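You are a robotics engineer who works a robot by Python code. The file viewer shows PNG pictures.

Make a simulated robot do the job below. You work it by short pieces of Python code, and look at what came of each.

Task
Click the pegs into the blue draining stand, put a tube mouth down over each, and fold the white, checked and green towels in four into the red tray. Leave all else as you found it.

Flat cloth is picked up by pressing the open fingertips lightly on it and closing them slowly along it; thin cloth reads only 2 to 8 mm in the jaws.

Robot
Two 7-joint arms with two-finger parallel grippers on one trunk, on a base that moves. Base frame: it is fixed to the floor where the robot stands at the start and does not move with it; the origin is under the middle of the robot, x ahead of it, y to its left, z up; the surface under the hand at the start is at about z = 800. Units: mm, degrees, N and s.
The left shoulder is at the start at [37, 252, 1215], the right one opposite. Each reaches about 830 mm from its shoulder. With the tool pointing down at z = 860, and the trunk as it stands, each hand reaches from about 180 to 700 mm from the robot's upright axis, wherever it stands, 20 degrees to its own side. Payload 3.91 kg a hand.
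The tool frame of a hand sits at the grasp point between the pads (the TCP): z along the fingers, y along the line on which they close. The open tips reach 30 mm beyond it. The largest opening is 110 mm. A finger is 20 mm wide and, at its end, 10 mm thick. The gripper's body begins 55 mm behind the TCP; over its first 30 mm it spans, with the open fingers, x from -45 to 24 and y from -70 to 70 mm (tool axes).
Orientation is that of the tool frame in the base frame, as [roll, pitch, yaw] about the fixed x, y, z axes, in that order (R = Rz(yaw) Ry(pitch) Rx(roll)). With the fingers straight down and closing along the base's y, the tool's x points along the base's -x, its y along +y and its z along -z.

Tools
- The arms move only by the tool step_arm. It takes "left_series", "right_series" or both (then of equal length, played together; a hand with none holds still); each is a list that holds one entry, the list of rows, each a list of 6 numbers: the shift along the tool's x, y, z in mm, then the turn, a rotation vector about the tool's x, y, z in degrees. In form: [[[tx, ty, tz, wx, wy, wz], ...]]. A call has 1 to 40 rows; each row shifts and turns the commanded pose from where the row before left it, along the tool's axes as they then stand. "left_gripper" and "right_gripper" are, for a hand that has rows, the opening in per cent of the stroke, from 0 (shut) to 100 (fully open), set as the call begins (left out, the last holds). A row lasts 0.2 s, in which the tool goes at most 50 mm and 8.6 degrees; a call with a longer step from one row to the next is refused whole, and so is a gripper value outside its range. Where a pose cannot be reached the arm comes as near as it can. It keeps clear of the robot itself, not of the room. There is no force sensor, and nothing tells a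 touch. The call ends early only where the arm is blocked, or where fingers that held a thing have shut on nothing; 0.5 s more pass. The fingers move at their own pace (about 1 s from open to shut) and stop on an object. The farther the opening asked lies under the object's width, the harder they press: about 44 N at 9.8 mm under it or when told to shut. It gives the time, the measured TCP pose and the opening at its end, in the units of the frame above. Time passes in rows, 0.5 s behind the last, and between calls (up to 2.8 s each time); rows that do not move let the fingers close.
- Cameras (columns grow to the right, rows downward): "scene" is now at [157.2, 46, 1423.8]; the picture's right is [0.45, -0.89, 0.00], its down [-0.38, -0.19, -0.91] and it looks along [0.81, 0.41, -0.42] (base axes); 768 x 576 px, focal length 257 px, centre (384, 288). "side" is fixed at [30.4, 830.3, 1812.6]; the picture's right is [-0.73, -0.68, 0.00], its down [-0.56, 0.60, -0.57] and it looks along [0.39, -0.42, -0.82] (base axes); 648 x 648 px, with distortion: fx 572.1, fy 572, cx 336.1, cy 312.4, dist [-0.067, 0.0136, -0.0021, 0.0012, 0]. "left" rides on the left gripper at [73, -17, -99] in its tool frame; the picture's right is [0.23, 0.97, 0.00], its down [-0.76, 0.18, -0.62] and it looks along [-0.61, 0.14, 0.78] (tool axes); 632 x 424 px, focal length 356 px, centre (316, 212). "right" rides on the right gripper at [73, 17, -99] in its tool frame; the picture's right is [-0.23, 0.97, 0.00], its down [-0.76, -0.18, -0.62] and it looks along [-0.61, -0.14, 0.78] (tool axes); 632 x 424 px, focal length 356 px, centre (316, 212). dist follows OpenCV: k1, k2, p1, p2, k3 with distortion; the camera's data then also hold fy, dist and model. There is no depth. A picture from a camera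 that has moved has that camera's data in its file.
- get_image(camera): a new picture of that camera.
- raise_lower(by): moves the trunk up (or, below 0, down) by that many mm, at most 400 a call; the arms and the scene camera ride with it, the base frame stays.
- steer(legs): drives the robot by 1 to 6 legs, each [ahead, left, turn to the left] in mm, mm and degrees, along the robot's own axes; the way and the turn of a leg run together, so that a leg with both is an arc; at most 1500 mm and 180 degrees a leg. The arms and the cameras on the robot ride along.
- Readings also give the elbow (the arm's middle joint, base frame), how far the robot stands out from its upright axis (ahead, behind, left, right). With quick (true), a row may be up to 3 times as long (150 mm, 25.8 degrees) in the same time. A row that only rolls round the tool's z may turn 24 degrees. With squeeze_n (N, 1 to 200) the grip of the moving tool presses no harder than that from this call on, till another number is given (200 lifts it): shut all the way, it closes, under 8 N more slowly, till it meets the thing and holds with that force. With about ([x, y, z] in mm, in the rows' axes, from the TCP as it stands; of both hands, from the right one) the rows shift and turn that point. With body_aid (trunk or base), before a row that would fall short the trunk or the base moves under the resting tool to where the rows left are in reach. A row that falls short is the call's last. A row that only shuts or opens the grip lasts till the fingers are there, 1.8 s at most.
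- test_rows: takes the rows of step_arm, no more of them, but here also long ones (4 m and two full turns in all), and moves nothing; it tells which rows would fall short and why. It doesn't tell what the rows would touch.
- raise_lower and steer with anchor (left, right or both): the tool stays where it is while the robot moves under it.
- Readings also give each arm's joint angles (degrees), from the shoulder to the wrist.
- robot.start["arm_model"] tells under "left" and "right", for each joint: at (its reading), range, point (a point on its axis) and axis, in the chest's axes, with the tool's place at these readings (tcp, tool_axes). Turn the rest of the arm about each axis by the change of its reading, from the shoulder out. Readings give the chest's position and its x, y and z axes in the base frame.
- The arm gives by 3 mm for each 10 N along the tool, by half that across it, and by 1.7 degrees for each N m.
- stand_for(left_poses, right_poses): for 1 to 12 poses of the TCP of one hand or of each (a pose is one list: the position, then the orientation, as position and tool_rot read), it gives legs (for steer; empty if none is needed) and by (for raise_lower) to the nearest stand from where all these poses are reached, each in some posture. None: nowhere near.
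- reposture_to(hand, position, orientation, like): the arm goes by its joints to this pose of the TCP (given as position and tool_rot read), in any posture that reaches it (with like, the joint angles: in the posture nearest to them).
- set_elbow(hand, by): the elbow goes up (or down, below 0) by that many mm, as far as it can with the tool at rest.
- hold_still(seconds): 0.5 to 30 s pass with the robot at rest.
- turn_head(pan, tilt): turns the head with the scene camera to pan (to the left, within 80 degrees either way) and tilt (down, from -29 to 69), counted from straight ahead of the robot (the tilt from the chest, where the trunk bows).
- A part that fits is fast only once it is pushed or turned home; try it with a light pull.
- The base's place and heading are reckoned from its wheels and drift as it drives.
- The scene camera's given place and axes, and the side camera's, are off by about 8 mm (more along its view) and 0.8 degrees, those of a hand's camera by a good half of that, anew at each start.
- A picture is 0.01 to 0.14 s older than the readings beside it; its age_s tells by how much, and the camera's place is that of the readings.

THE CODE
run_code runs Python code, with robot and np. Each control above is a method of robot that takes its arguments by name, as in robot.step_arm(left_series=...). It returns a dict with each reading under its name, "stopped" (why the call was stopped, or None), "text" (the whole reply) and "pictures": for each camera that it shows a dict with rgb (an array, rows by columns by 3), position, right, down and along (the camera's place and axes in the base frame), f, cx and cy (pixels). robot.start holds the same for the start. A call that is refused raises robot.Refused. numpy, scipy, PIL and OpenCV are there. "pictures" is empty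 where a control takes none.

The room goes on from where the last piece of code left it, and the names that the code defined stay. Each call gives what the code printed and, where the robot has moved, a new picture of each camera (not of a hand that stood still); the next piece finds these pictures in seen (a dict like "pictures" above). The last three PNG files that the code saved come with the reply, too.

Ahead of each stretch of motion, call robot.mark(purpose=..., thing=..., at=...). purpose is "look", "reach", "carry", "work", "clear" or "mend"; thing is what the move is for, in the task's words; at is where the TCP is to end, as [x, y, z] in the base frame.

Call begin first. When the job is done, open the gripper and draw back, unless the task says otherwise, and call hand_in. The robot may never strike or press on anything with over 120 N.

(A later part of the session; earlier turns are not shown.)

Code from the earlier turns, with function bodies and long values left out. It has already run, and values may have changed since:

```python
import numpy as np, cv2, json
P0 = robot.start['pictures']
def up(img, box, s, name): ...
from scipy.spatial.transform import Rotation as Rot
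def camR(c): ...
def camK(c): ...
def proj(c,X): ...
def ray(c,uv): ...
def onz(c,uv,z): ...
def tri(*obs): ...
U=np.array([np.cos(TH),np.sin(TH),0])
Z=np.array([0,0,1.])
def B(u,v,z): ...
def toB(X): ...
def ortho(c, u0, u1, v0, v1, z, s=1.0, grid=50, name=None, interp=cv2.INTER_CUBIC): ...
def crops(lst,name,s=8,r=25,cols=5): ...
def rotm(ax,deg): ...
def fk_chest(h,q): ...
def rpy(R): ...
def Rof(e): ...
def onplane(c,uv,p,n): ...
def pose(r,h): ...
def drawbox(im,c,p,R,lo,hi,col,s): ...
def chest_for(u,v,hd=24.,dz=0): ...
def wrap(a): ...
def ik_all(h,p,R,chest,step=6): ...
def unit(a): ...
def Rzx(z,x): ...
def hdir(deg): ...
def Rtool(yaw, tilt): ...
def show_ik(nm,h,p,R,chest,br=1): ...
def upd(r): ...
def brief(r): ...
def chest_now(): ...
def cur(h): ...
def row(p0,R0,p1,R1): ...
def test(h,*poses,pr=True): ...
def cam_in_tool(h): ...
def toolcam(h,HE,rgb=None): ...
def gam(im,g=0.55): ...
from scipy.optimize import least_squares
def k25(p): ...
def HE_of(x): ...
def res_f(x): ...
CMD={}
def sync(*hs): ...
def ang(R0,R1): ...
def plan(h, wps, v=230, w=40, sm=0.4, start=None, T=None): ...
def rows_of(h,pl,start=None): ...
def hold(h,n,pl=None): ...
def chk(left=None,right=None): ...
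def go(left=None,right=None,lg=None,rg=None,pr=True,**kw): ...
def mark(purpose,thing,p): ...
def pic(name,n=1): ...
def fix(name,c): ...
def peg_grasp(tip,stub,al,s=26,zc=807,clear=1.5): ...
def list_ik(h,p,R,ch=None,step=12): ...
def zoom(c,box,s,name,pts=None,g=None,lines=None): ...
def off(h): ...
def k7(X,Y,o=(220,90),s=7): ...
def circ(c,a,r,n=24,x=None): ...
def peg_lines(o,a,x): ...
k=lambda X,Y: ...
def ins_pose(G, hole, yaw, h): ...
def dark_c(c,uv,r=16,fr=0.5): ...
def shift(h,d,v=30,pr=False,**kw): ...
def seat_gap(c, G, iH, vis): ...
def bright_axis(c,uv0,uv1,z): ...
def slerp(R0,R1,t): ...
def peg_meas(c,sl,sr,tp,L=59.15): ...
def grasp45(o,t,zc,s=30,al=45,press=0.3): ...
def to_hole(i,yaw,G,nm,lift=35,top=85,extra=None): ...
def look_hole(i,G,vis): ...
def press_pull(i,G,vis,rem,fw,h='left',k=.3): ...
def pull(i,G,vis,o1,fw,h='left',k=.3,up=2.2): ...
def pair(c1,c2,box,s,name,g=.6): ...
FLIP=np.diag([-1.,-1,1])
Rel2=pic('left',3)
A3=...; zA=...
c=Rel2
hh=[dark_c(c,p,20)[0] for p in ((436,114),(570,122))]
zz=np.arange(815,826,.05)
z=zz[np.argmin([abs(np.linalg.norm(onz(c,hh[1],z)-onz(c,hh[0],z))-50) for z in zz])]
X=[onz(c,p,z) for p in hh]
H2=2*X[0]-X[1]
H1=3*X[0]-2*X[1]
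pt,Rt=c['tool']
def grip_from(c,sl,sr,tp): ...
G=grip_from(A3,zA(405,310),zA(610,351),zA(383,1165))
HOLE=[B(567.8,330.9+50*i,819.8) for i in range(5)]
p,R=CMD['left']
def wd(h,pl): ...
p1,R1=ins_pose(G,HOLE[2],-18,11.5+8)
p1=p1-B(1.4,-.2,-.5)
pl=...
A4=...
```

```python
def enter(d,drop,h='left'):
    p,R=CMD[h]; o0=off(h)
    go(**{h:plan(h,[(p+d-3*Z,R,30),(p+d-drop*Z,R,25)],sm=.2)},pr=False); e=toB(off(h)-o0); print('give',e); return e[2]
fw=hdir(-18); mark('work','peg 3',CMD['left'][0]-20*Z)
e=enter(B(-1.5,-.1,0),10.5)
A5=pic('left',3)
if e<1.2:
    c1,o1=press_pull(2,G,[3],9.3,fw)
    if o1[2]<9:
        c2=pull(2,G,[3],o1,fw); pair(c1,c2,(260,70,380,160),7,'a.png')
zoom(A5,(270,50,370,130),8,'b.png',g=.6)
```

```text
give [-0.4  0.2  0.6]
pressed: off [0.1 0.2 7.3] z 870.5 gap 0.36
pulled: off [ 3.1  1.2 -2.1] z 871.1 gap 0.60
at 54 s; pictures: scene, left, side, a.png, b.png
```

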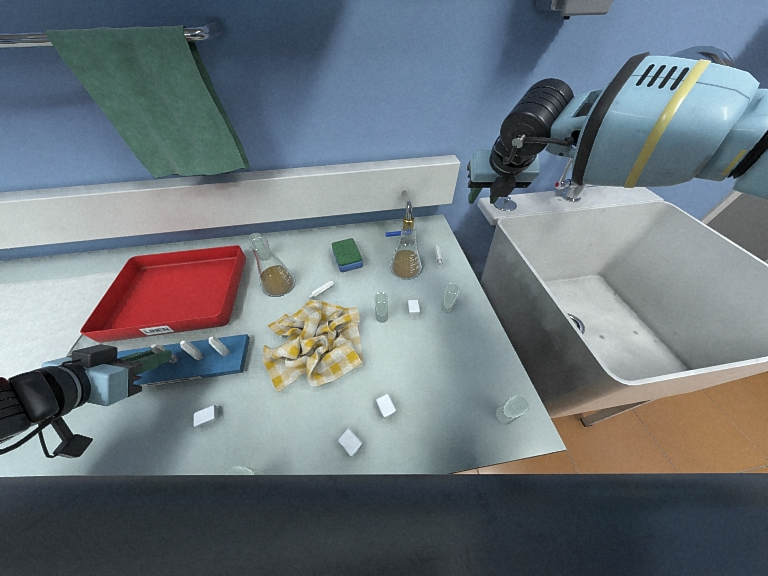

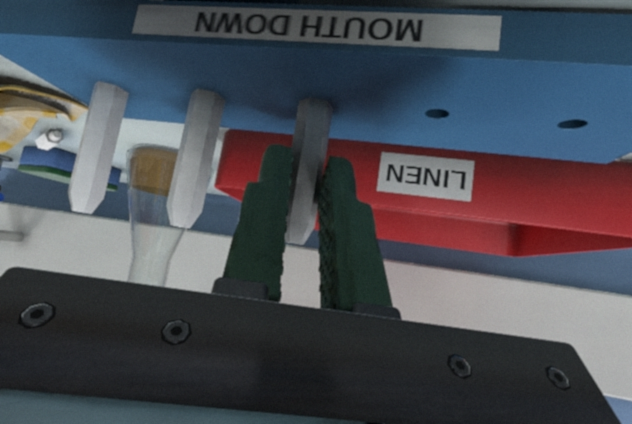

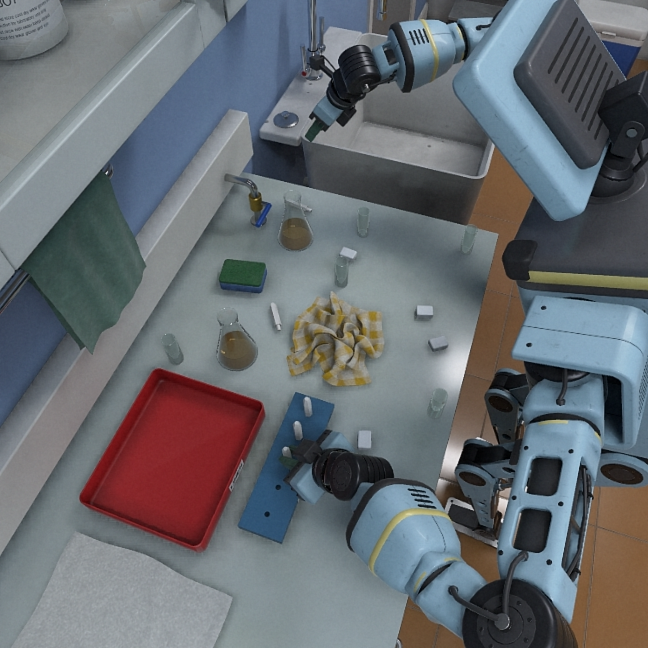

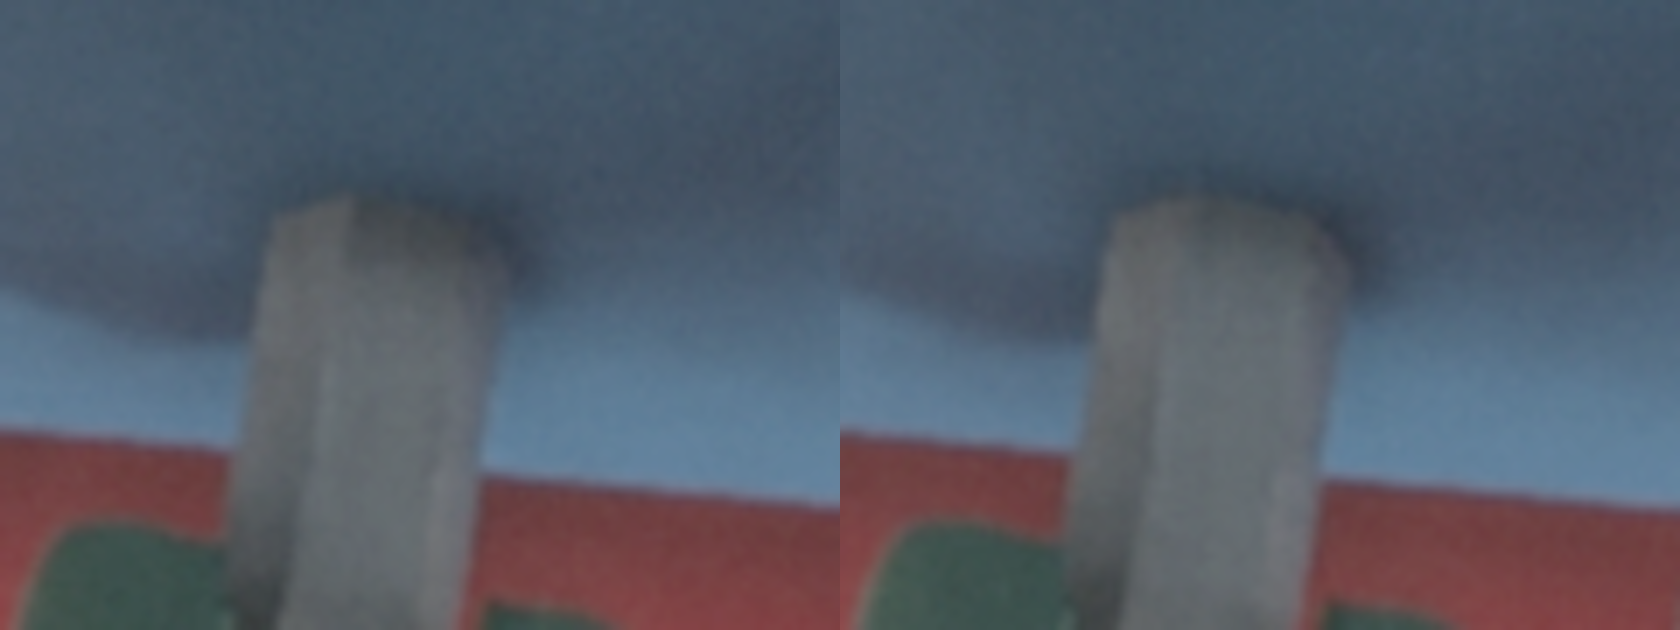

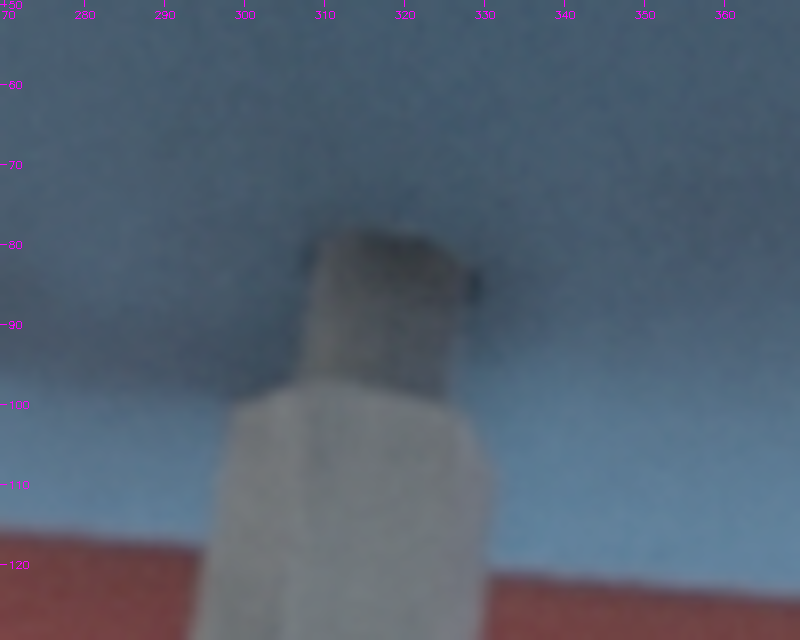

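```python
mark('clear','peg 3',CMD['left'][0]+45*Z)
shift('left',-1.8*Z,20)
go(left=hold('left',1),lg=32,pr=False)
Rel3=pic('left',3)
tip,stub=np.array([733.,106]),np.array([693.5,164])
p,R=CMD['left']
for al in (20,15):
    pg,Rg=peg_grasp(tip,stub,al,s=24,zc=808,clear=2.3); Rg=Rg@FLIP
    print(al,toB(pg)); list_ik('left',pg,Rg,step=24)
    Ri=Rtool(-12,90-al)@FLIP; pi=HOLE[3]+36*Z-25*Ri[:,2]; print('ins'); list_ik('left',pi,Ri,step=24)
    test('left',(p+50*Z+10*fw,R),(B(620,330,975),Rtool(40,15)),(B(690,170,960),Rtool(100,10)),(pg+55*Z,Rg),(pg,Rg),(pg+60*Z,Rg),(B(650,300,975),slerp(Rg,Ri,.5)),(pi+50*Z,Ri),(pi,Ri))
    print(ang(Rg,Ri))
```

```text
left uvz [546.2 438.9 871.2] off [ 3.1  0.4 -0.2] ang 0.20 gap 13.6
20 [724.8 118.  833.9]
  6 [88, -16, 9, 31, -28, -109, 140] [ 472.  170. 1024.]
  6 [88, -16, 9, 31, 152, 109, -40] [ 472.  170. 1024.]
  4 [88, -10, -14, 31, -3, -111, 147] [ 480.  191. 1022.]
  5 [91, -5, -37, 31, 22, -110, 154] [ 491.  211. 1030.]
  5 [91, -5, -37, 31, -158, 110, -26] [ 491.  211. 1030.]
  9 [96, -1, -60, 31, 47, -106, 160] [ 500.  225. 1046.]
  9 [96, -1, -60, 31, -133, 106, -20] [ 500.  225. 1046.]
  9 [101, 1, -83, 31, 71, -100, 163] [ 508.  232. 1067.]
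  15 [101, 1, -83, 31, -109, 100, -17] [ 508.  232. 1067.]
  8 [107, 1, -106, 31, 94, -94, 164] [ 512.  229. 1090.]
  21 [107, 1, -106, 31, -86, 94, -16] [ 512.  229. 1090.]
  10 [113, -2, -129, 31, 117, -87, 162] [ 512.  218. 1111.]
  18 [113, -2, -129, 31, -63, 87, -18] [ 512.  218. 1111.]
ins
  20 [-7, 21, 38, 124, 67, -39, 149] [ 72. 465. 879.]
  20 [-7, 21, 38, 124, -113, 39, -31] [ 72. 465. 879.]
  20 [-20, 38, 32, 124, -122, 19, -11] [ 64. 546. 954.]
  20 [-36, 55, 31, 124, -21, -10, -99] [  95.  607. 1041.]
  5 [-36, 55, 31, 124, 159, 10, 81] [  95.  607. 1041.]
  11 [116, 108, -136, 124, -64, -26, -45] [ 161.  637. 1125.]
  11 [116, 108, -136, 124, 116, 26, 135] [ 161.  637. 1125.]
  20 [33, 102, -68, 124, -66, -46, -30] [ 249.  631. 1192.]
  20 [33, 102, -68, 124, 114, 46, 150] [ 249.  631. 1192.]
  20 [-16, 116, -34, 124, -63, -66, -18] [ 346.  590. 1229.]
  10 [-16, 116, -34, 124, 117, 66, 162] [ 346.  590. 1229.]
  13 [-35, 134, -31, 124, -56, -85, -7] [ 432.  521. 1231.]
  4 [64, -15, 94, 124, 35, -111, 96] [382. 218. 886.]
  4 [64, -15, 94, 124, -145, 111, -84] [382. 218. 886.]
  10 [43, -13, 76, 124, 49, -96, 113] [288. 242. 833.]
  10 [43, -13, 76, 124, -131, 96, -67] [288. 242. 833.]
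  17 [24, -6, 60, 124, 58, -78, 126] [194. 298. 813.]
  17 [24, -6, 60, 124, -122, 78, -54] [194. 298. 813.]
  20 [7, 6, 48, 124, 64, -59, 137] [118. 377. 829.]
  20 [7, 6, 48, 124, -116, 59, -43] [118. 377. 829.]
left hand would fall short: row 9 (row 9: joint 3, 5 at its end (1 is at the shoulder); short by 11.0 mm and 0.0 degrees; another posture of the arm reaches the last pose; with body_aid the robot looks for a place from which the rows are in reach)
97.97728684459537
15 [723.4 120.1 833.9]
  4 [82, -16, 6, 43, -24, -111, 138] [458. 174. 994.]
  4 [82, -16, 6, 43, 156, 111, -42] [458. 174. 994.]
  4 [87, 0, -39, 43, 28, -111, 157] [ 488.  240. 1006.]
  4 [87, 0, -39, 43, -152, 111, -23] [ 488.  240. 1006.]
  7 [93, 6, -62, 43, 52, -105, 165] [ 503.  262. 1033.]
  10 [93, 6, -62, 43, -128, 105, -15] [ 503.  262. 1033.]
  3 [102, 8, -85, 43, 75, -97, 169] [ 515.  271. 1067.]
  18 [102, 8, -85, 43, -105, 97, -11] [ 515.  271. 1067.]
  28 [110, 7, -109, 43, -83, 87, -11] [ 521.  266. 1104.]
  5 [117, 3, -132, 43, 120, -79, 167] [ 521.  247. 1136.]
  15 [117, 3, -132, 43, -60, 79, -13] [ 521.  247. 1136.]
ins
  22 [-8, 21, 37, 122, 75, -32, 140] [ 64. 462. 881.]
  22 [-8, 21, 37, 122, -105, 32, -40] [ 64. 462. 881.]
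  13 [-21, 38, 30, 122, 67, -12, 159] [ 60. 544. 954.]
  22 [-21, 38, 30, 122, -113, 12, -21] [ 60. 544. 954.]
  22 [-35, 55, 28, 122, -66, -11, -56] [  95.  606. 1037.]
  22 [-35, 55, 28, 122, 114, 11, 124] [  95.  606. 1037.]
  6 [-60, 73, 37, 122, -75, -32, -36] [ 164.  637. 1117.]
  6 [-60, 73, 37, 122, 105, 32, 144] [ 164.  637. 1117.]
  4 [120, 107, -143, 122, -75, -32, -36] [ 164.  637. 1117.]
  4 [120, 107, -143, 122, 105, 32, 144] [ 164.  637. 1117.]
  22 [28, 100, -66, 122, -71, -52, -27] [ 255.  632. 1179.]
  19 [28, 100, -66, 122, 109, 52, 153] [ 255.  632. 1179.]
  22 [-22, 115, -30, 122, -65, -73, -18] [ 351.  592. 1212.]
  10 [-22, 115, -30, 122, 115, 73, 162] [ 351.  592. 1212.]
  14 [-40, 133, -28, 122, -56, -91, -7] [ 437.  523. 1211.]
  7 [62, -15, 95, 122, 43, -108, 97] [370. 217. 878.]
  7 [62, -15, 95, 122, -137, 108, -83] [370. 217. 878.]
  9 [41, -14, 77, 122, 56, -92, 111] [275. 241. 830.]
  9 [41, -14, 77, 122, -124, 92, -69] [275. 241. 830.]
  17 [22, -6, 60, 122, 65, -73, 122] [182. 296. 813.]
  17 [22, -6, 60, 122, -115, 73, -58] [182. 296. 813.]
  22 [6, 6, 47, 122, 71, -53, 131] [107. 374. 831.]
  22 [6, 6, 47, 122, -109, 53, -49] [107. 374. 831.]
left hand would fall short: row 9 (row 9: joint 3, 5 at its end (1 is at the shoulder); short by 26.0 mm and 0.0 degrees; another posture of the arm reaches the last pose; with body_aid the robot looks for a place from which the rows are in reach)
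97.97728684459537
at 55 s; pictures: scene, left, side
```

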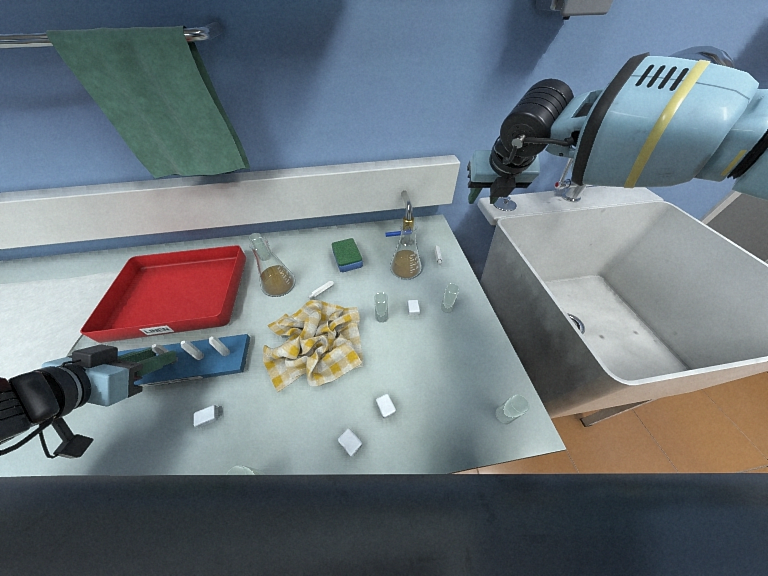

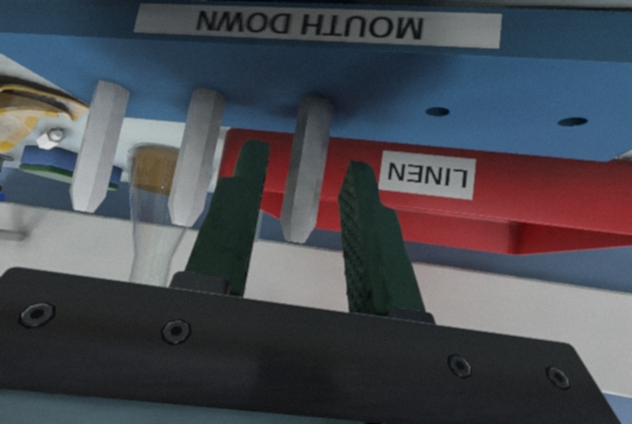

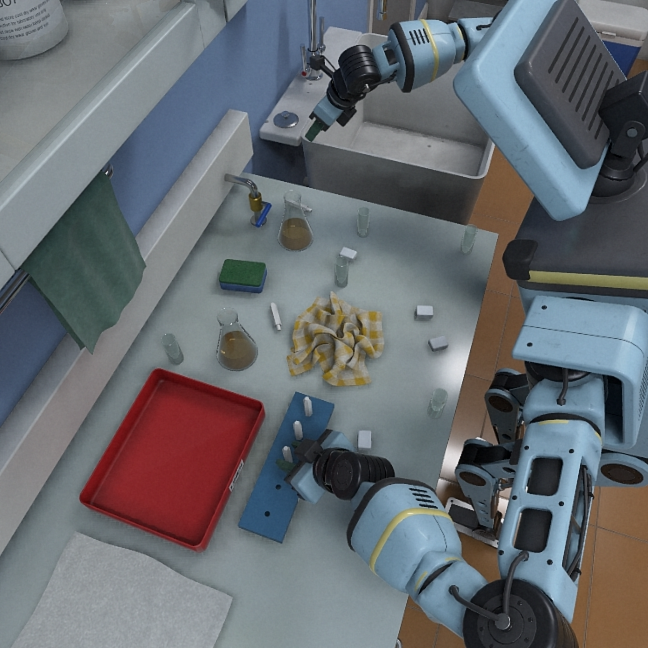

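```python
al=20
pg,Rg=peg_grasp(tip,stub,al,s=24,zc=808,clear=2.3); Rg=Rg@FLIP
for ih in (3,4):
  for yaw in (-30,-20,-5,10,20):
    Ri=Rtool(yaw,90-al)@FLIP; pi=HOLE[ih]+36*Z-25*Ri[:,2]
    r=test('left',(p+50*Z+10*fw,R),(B(620,330,975),Rtool(40,15)),(B(690,170,960),Rtool(100,10)),(pg+55*Z,Rg),(pg,Rg),(pg+60*Z,Rg),(B(650,330,975),slerp(Rg,Ri,.5)),(pi+50*Z,Ri),(pi,Ri),(pi-10*Z,Ri),pr=False)
    print(ih,yaw,r['text'][:130])
```

```text
3 -30 every row is in reach
3 -20 every row is in reach
3 -5 left hand would fall short: row 9, 10 (row 9: joint 2, 3 at its end (1 is at the shoulder); short by 19.0 mm and 0.0 degrees; anot
3 10 left hand would fall short: row 8, 9, 10 (row 8: joint 5 at its end (1 is at the shoulder); short by 76.0 mm and 21.0 degrees; ano
3 20 left hand would fall short: row 8, 9, 10 (row 8: joint 5 at its end (1 is at the shoulder); short by 75.0 mm and 23.0 degrees; ano
4 -30 every row is in reach
4 -20 every row is in reach
4 -5 every row is in reach
4 10 left hand would fall short: row 9, 10 (row 9: joint 2, 3, 5 at its end (1 is at the shoulder); short by 31.0 mm and 1.0 degrees; a
4 20 left hand would fall short: row 8, 9, 10 (row 8: joint 5 at its end (1 is at the shoulder); short by 92.0 mm and 23.0 degrees; ano
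at 55 s; pictures: scene, side
```

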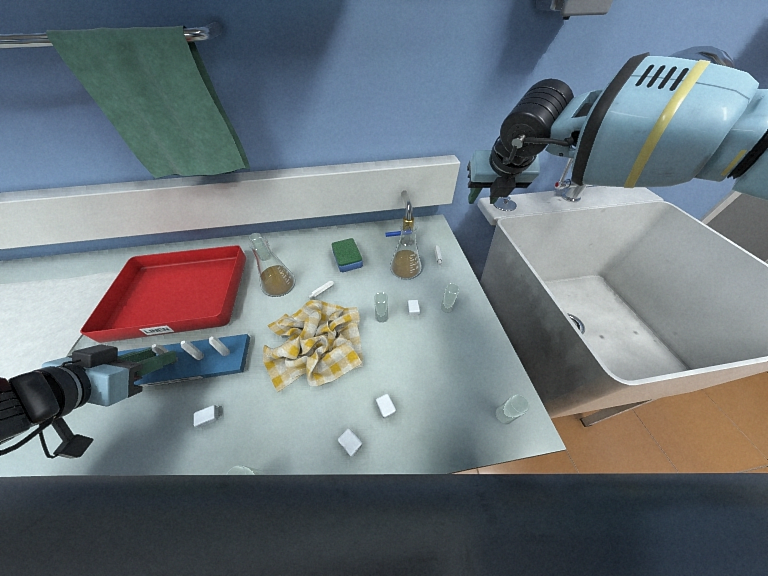

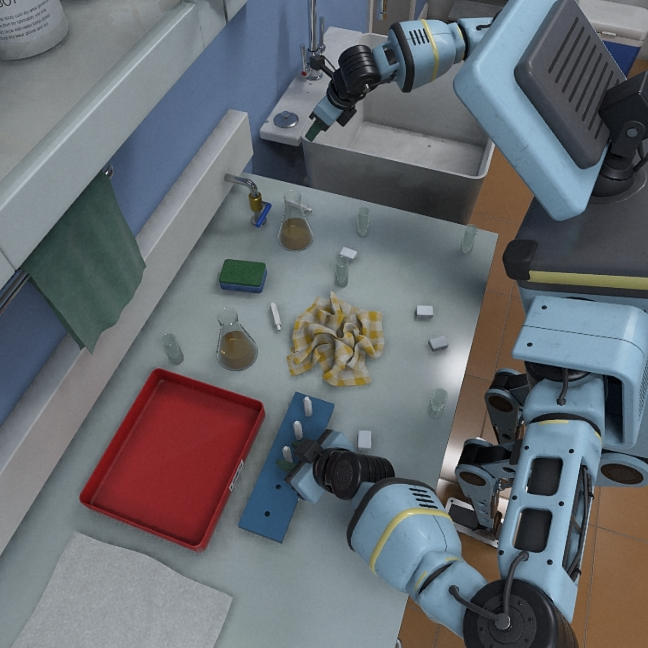

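```python
def boxpts(lo,hi,st=8):
    g=[np.linspace(lo[i],hi[i],max(2,int((hi[i]-lo[i])/st)+1)) for i in range(3)]
    P=np.stack(np.meshgrid(*g,indexing='ij'),-1).reshape(-1,3)
    return P[np.any(np.isclose(P,lo)|np.isclose(P,hi),axis=1)]
def hand_pts(h,gap):
    sg=1 if h=='right' else -1; g=gap/2; P={}
    P['fing']=np.vstack([boxpts((-10,g,5),(10,g+10,30),5),boxpts((-10,-g-10,5),(10,-g,30),5),boxpts((-11,g,-55),(11,g+18,5)),boxpts((-11,-g-18,-55),(11,-g,5))])
    w=max(58,g+16)
    P['body']=np.vstack([boxpts((-26,-w,-110),(26,w,-55)),boxpts((-45,-25,-110),(-26,25,-55)),boxpts((-38,-38,-150),(38,38,-110),12)])
    P['cam']=boxpts((45,sg*17-20,-140),(100,sg*17+20,-85),10)
    sp=np.random.RandomState(0).randn(200,3); P['wrist']=sp/np.linalg.norm(sp,axis=1)[:,None]*52+[0,0,-190]
    return P
OBS={'flask1':('cyl',755,241,[(800,40),(830,40),(905,18),(950,18)]),'flask2':('cyl',756,-90,[(800,40),(830,40),(905,18),(950,18)]),
 'T1':('cyl',340,240,[(800,14),(876,14)]),'T2':('cyl',365,-188,[(800,14),(876,14)]),'T3':('cyl',611,-161,[(800,14),(876,14)]),'T4':('cyl',613,-6,[(800,14),(876,14)]),'T5':('cyl',872,296,[(800,14),(876,14)]),
 'tap':('box',(845,-140,800),(940,-70,935)),'sponge':('box',(775,15,800),(880,100,832)),'tray':('box',(648,338,800),(890,628,842)),'trunk':('box',(932,-280,865),(990,2000,1012)),'wall':('box',(983,-900,0),(1100,2500,2500)),
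 'stand':('box',(527,294,800),(608,567,820)),'cab':('box',(630,-180,1505),(990,2000,2300)),'rail':('box',(888,225,1238),(985,900,1262)),'green':('box',(875,245,1035),(915,440,1262)),
 'e1':('cyl',452,341,[(800,24),(818,24)]),'e2':('cyl',370,85,[(800,24),(818,24)]),'e3':('cyl',418,14,[(800,24),(818,24)]),'e4':('cyl',622,-88,[(800,24),(818,24)])}
for i in range(3): OBS['peg%d'%i]=('cyl',568,331+50*i,[(800,8),(880,8)])
def sd(ob,X):
    if ob[0]=='box':
        lo,hi=np.array(ob[1]),np.array(ob[2]); d=np.maximum(lo-X,X-hi); return np.linalg.norm(np.maximum(d,0),axis=1)+np.minimum(d.max(1),0)
    pr=np.array(ob[3]); r=np.hypot(X[:,0]-ob[1],X[:,1]-ob[2])-np.interp(X[:,2],pr[:,0],pr[:,1]); dz=X[:,2]-pr[-1,0]
    return np.where(dz>0,np.hypot(np.maximum(r,0),dz),np.maximum(r,dz))
def clear(h,pl,gap,skip=(),thr=30,extra=None):
    P=hand_pts(h,gap); res={}
    if extra is not None: P['load']=extra
    for i,(p,R) in enumerate(pl):
        for part,Q in P.items():
            X=toB(Q@R.T+p)
            for k,ob in list(OBS.items())+[('bench',('box',(300,-272,700),(990,2500,801)))]:
                if k in skip: continue
                d=sd(ob,X).min()
                if d<thr and d<res.get((k,part),(1e9,))[0]: res[(k,part)]=(round(float(d)),i)
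    print('clear',h,res); return res
pl=plan('left',[(p+50*Z+10*fw,R,120),(B(620,330,975),Rtool(40,15)),(B(690,170,965),Rtool(100,10)),(pg+55*Z,Rg)])
clear('left',pl+[(pg,Rg)],36)
mark('reach','peg 4',pg)
if chk(left=pl):
    go(left=pl,lg=36)
    A1=pic('left',4); zA=zoom(A1,(220,60,400,260),6,'a.png')
```

```text
clear left {('stand', 'fing'): (29, 0), ('peg1', 'fing'): (13, 1), ('peg2', 'fing'): (9, 0), ('bench', 'fing'): (1, 24)}
test(24 rows): every row is in reach
t=60.4 stopped=None
 left: uvz=[725.7 117.9 887.8] gap=35.6 q=[108, 5, -89, 38, -100, 103, -14] elb=[ 517.  250. 1102.]
 right: uvz=[ 744.2 -251.  1008.1] gap=36.0 q=[129, 30, -108, 76, -100, 62, 53] elb=[ 383. -380. 1209.]
   left meas-cmd [ 0.9 -0.1 -1.1] ang 0.33
at 60 s; pictures: scene, left, side, a.png
```

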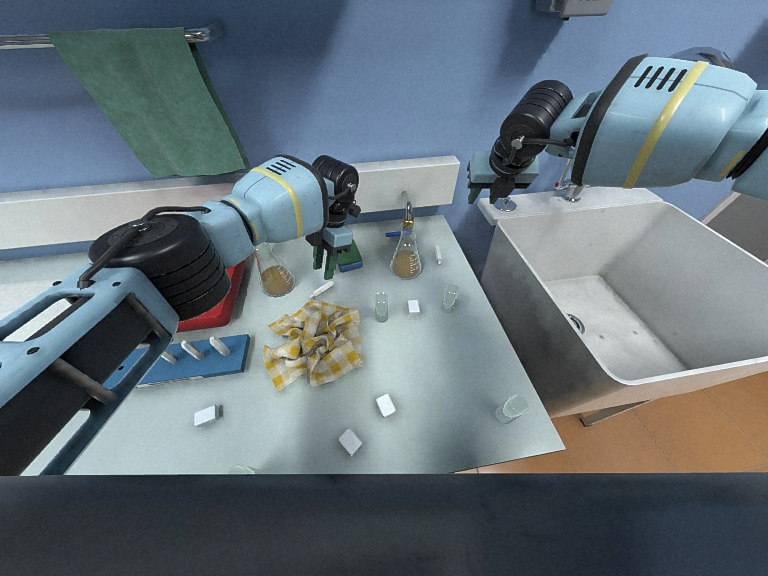

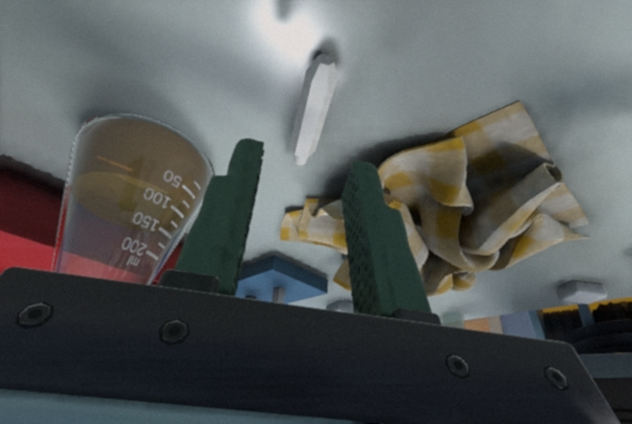

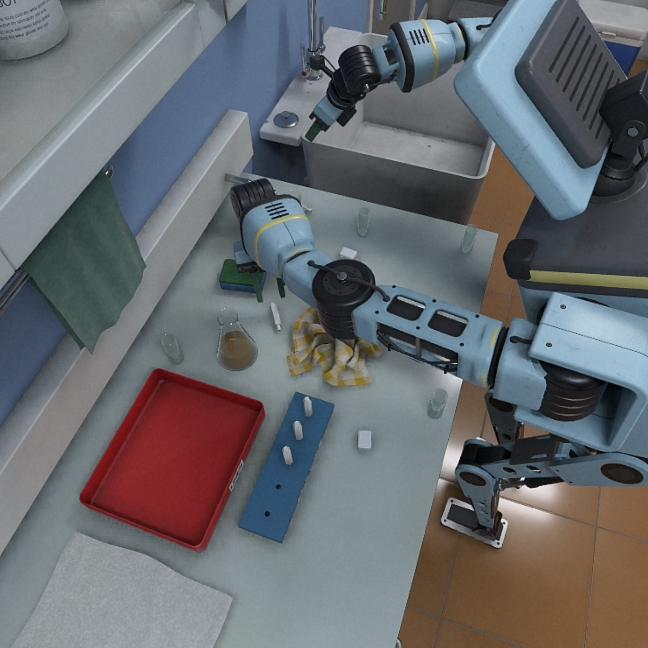

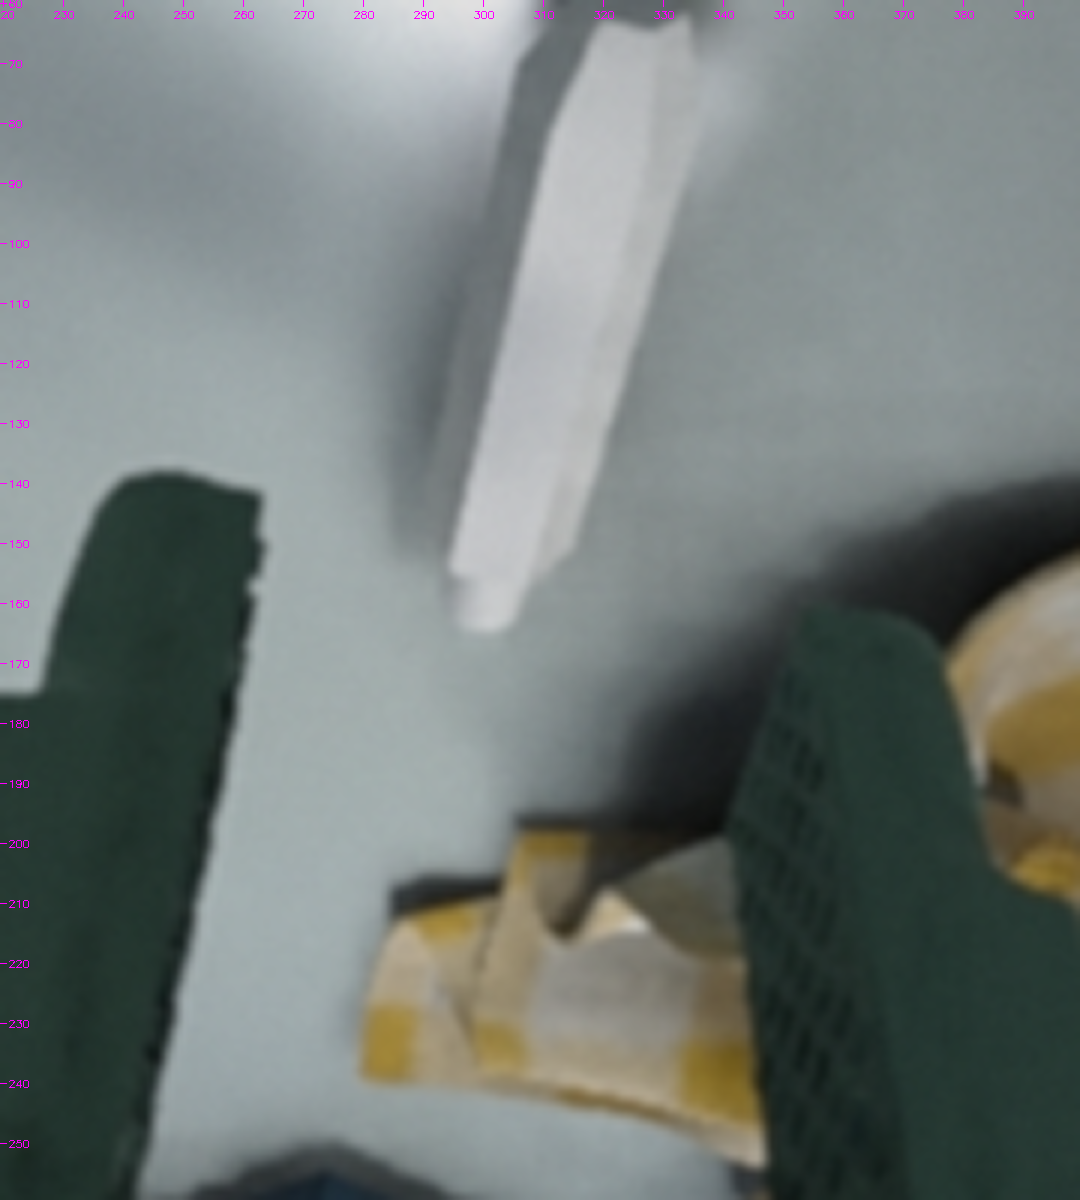

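```python
A1_P3=A1
def peg_top(c,sh,tp,L=60.):
    zz=np.arange(798,820,.05); f=lambda z:(onz(c,sh,z+6.4)-6.4*Z,onz(c,tp,z+3.7)-3.7*Z)
    z=zz[np.argmin([abs(np.linalg.norm(np.subtract(*f(z)))-L) for z in zz])]; o,t=f(z); print('axis z %.1f'%z,toB(o),toB(t)); return o,t,z
o,t,zc=peg_top(A1,zA(489,578),zA(625,27))
a=unit(o-t)
zoom(A1,(270,40,360,180),8,'a.png',lines=peg_lines(o,a,np.cross(a,Z)))
zoom(A1,(270,40,360,180),8,'b.png')
```

```text
axis z 808.7 [693.4 160.1 808.7] [728.  111.1 808.7]
at 60 s; pictures: a.png, b.png
```

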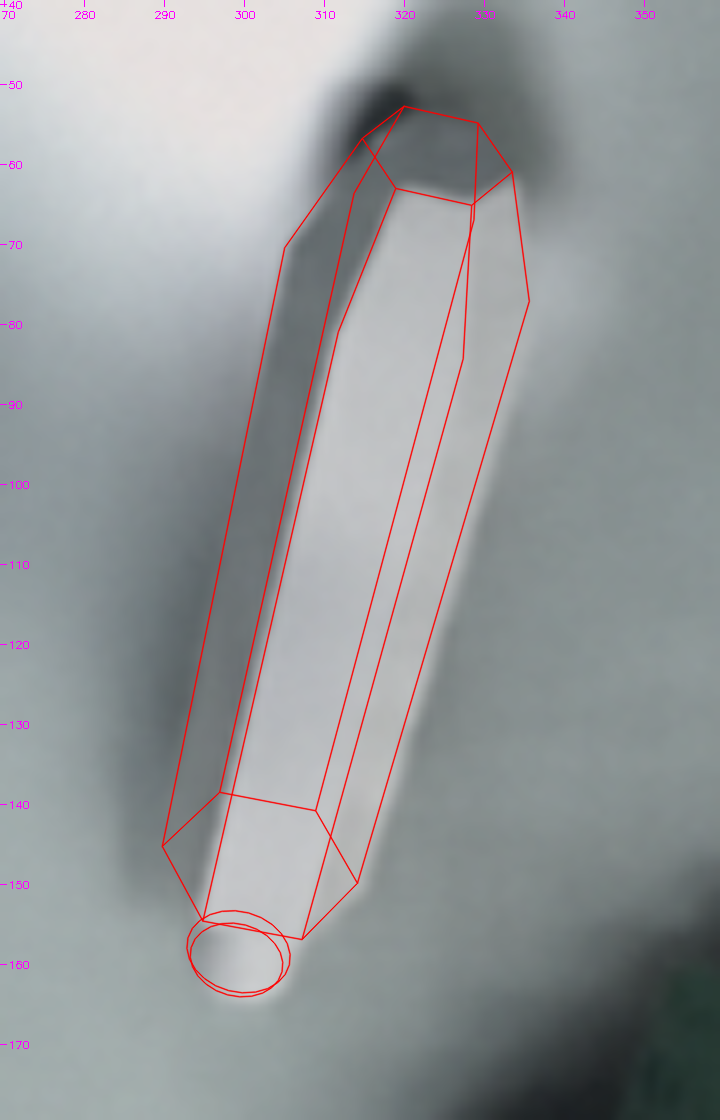

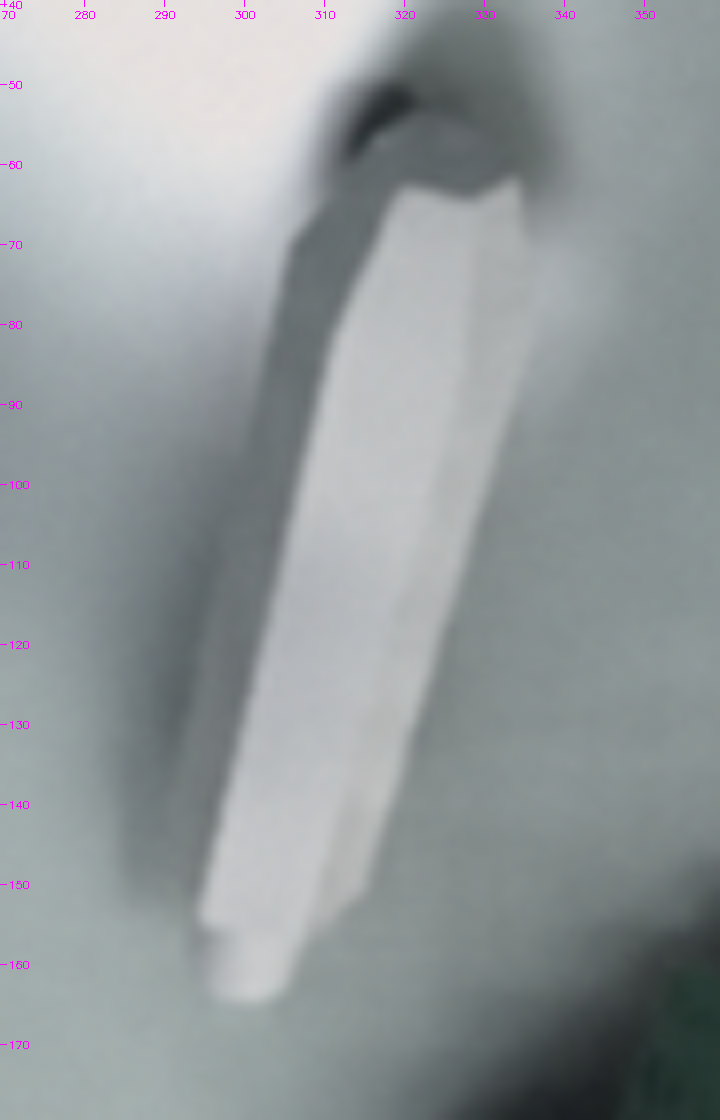

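```python
pg,Rg=grasp45(o,t,zc,s=24,al=20,press=0.0); Rg=Rg@FLIP; print(toB(pg))
of=off('left')
pl=plan('left',[(pg-of+12*Z,Rg,150),(pg-of,Rg,50)])
if chk(left=pl):
    go(left=pl,lg=28,pr=False); print(toB(off('left')))
    go(left=hold('left',1),lg=0)
    A3=pic('left',4); zA=zoom(A3,(250,100,370,260),8,'a.png',g=.7)
```

```text
[719.5 123.  834.5]
test(5 rows): every row is in reach
[ 1.6 -0.   0.4]
t=62.2 stopped=None
 left: uvz=[719.5 122.3 836. ] gap=13.6 q=[103, 4, -90, 36, -101, 99, -13] elb=[ 513.  247. 1075.]
 right: uvz=[ 744.3 -251.2 1007.9] gap=36.0 q=[129, 30, -108, 76, -100, 62, 53] elb=[ 383. -380. 1209.]
   left meas-cmd [ 0.8 -0.8  0.4] ang 0.26
at 62 s; pictures: scene, left, side, a.png
```

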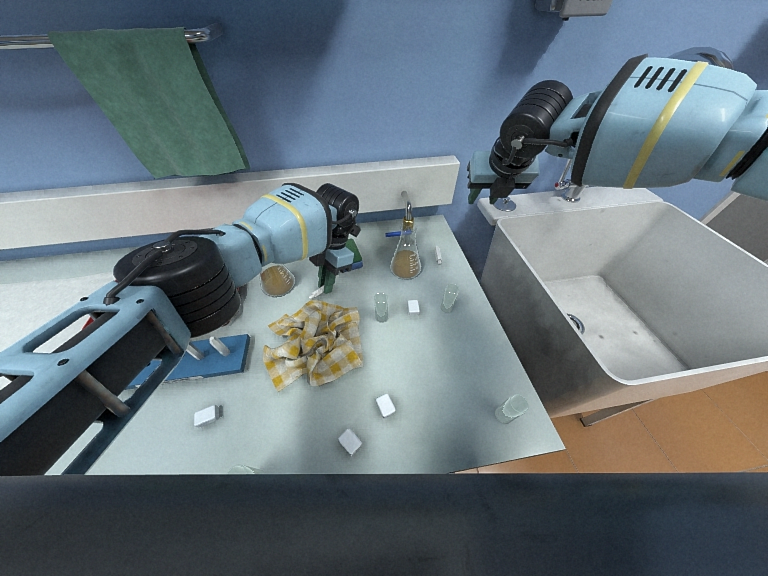

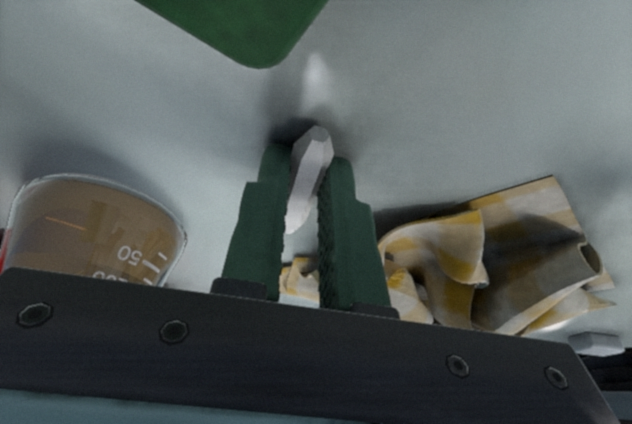

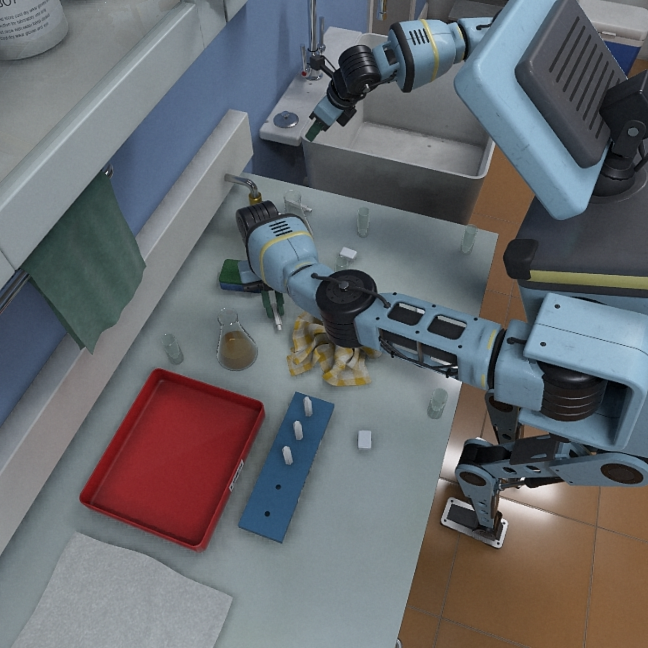

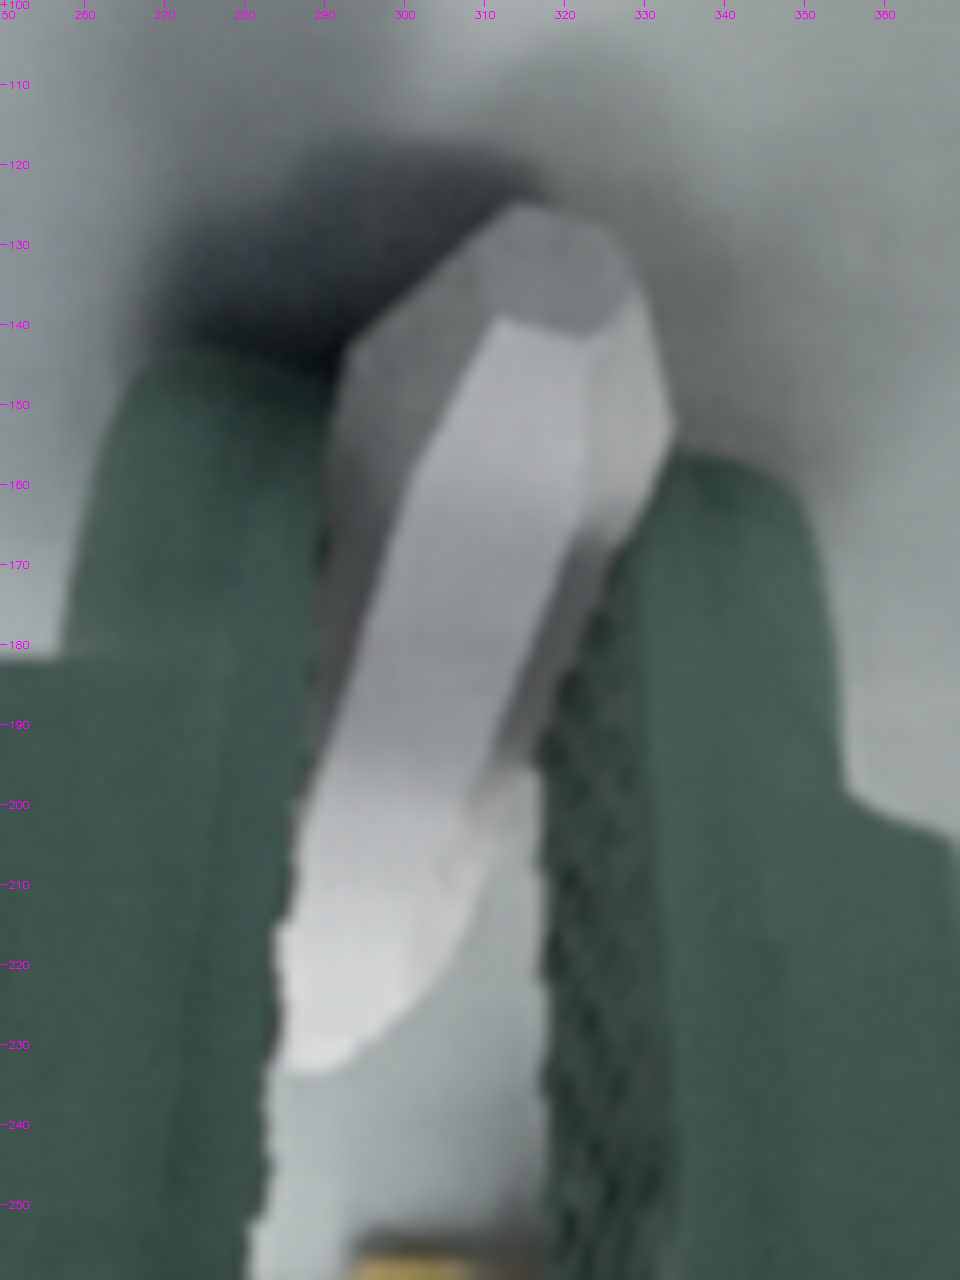

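```python
def fit_lying(c,obs,o0,a0,zprior=None):
    # obs: ((s along axis from shoulder, side, up), pixel)
    def mk(x):
        a=rotm(Z,x[3])@a0; return o0+x[:3],a,np.cross(Z,a)
    def res(x):
        o,a,sd_=mk(x); r=[]
        for (s,l,u),uv in obs: r+=list((proj(c,o+s*a+l*sd_+u*Z)-uv)/.7)
        r.append(x[2]/(zprior or 3)); return r
    so=least_squares(res,np.zeros(4)); print(so.x.round(2).tolist(),so.fun.round(1)); return mk(so.x)[:2]
a0=unit(o-t); sd0=np.cross(Z,a0)
sgn=1 if proj(A3,o+sd0)[0]>proj(A3,o)[0] else -1
obs=[((-60,0,0),zA(555,270)),((-60,0,3.9),zA(541,327)),((-52,-sgn*7.5,0),zA(345,350)),((-52,sgn*7.5,0),zA(673,425)),((11.5,0,3.7),zA(305,1073))]
o3,a3=fit_lying(A3,obs,o,a0,1.0)
zoom(A3,(250,100,370,260),8,'a.png',g=.7,lines=peg_lines(o3,a3,np.cross(a3,Z)))
pt,Rt=A3['tool']; G=dict(o=Rt.T@(o3-pt),a=Rt.T@a3); print(G['o'],G['a'].round(3).tolist())
R1=Rtool(-25,70)@FLIP; R1=Rot.align_vectors([-Z],[R1@G['a']])[0].as_matrix()@R1
HOLE=[B(567.8,332+50*i,819.8) for i in range(5)]
p1=HOLE[3]+(11.5+8)*Z-R1@G['o']-B(2,0,-.4); p,R=CMD['left']
pl=plan('left',[(p+55*Z,R,140),(B(680,180,950),slerp(R,R1,.2)),(B(640,380,965),slerp(R,R1,.7)),(p1+50*Z+8*U,R1),(p1,R1,100)])
load=np.array([G['o']+s*G['a'] for s in np.arange(-60,12,4.)])
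print(wd('left',pl)); clear('left',pl,14,extra=load); chk(left=pl)
```

```text
[-1.02, -1.42, 0.65, 0.12] [-0.9 -0.6  0.5  1.   1.4  0.6 -0.8 -1.4 -0.2  0.1  0.6]
[-33.8   0.1  40.3] [-0.939, 0.005, 0.343]
[624. 621. 605. 572. 527. 486. 451. 422. 397. 378. 366. 354. 346. 345. 354. 364. 372. 377. 379.]
clear left {('bench', 'fing'): (10, 0), ('bench', 'load'): (16, 0), ('peg2', 'load'): (28, 13), ('peg2', 'fing'): (26, 18), ('stand', 'load'): (12, 18)}
test(19 rows): every row is in reach
at 62 s; pictures: scene, side, a.png
```

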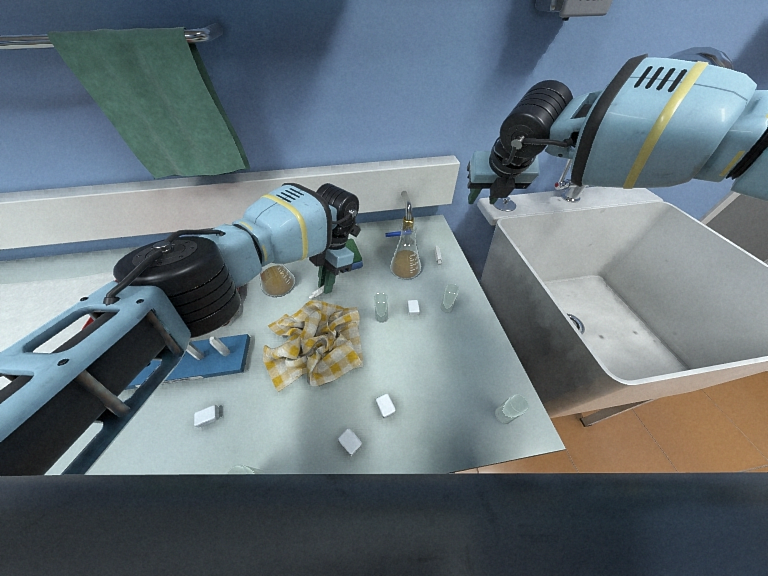

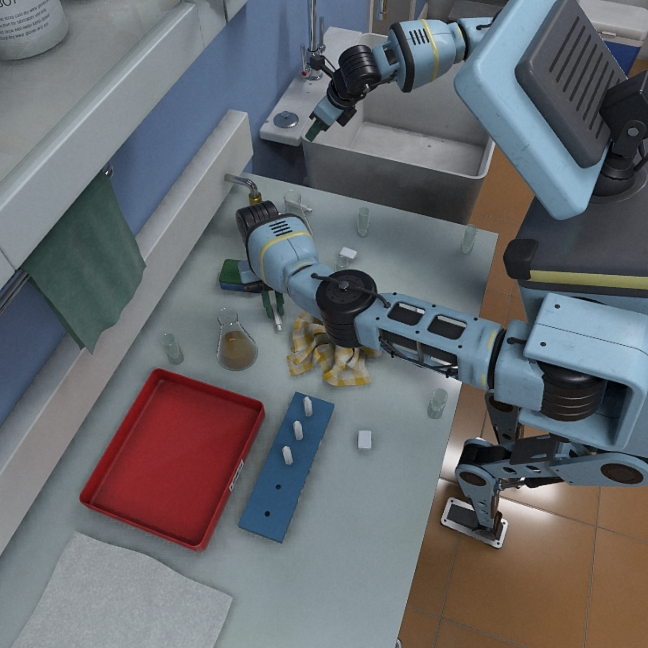

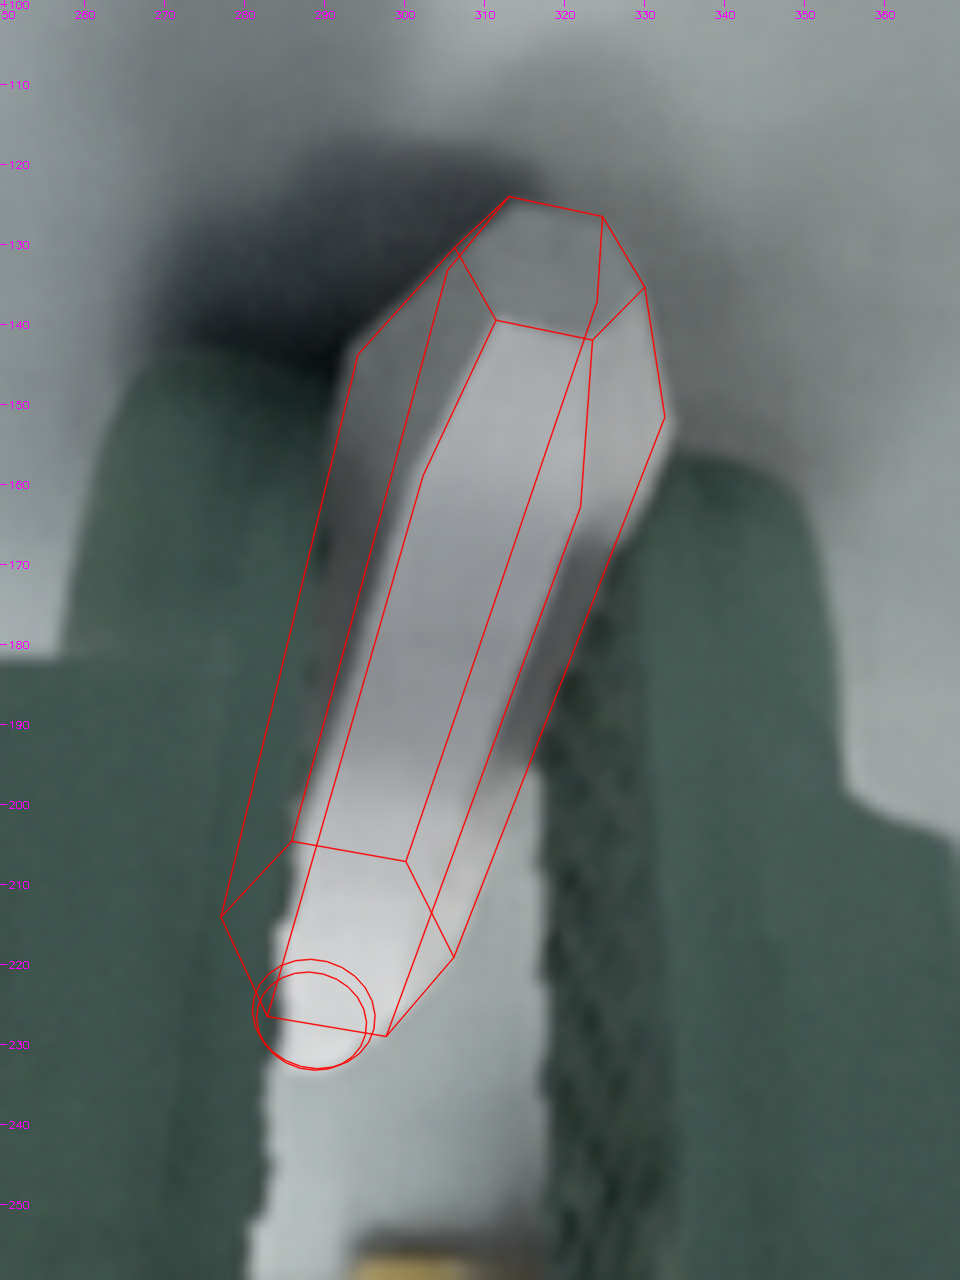

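```python
mark('carry','peg 4',p1)
go(left=pl)
A4=pic('left',4); pt,Rt=A4['tool']
zA=zoom(A4,(130,100,480,310),4,'a.png',g=.7,lines=peg_lines(pt+Rt@G['o'],Rt@G['a'],Rt[:,1])+[circ(H,Z,4.5) for H in HOLE])
zB=zoom(A4,(250,190,340,270),10,'b.png',g=.7)
```

```text
t=66.5 stopped=None
 left: uvz=[544.6 492.7 885.5] gap=13.6 q=[118, 113, -130, 118, -129, -12, 15] elb=[ 134.  633. 1123.]
 right: uvz=[ 744.3 -251.1 1008.1] gap=36.0 q=[129, 30, -108, 76, -100, 62, 53] elb=[ 383. -380. 1209.]
   left meas-cmd [ 2.6 -0.3  0.2] ang 0.36
at 66 s; pictures: scene, left, side, a.png, b.png
```

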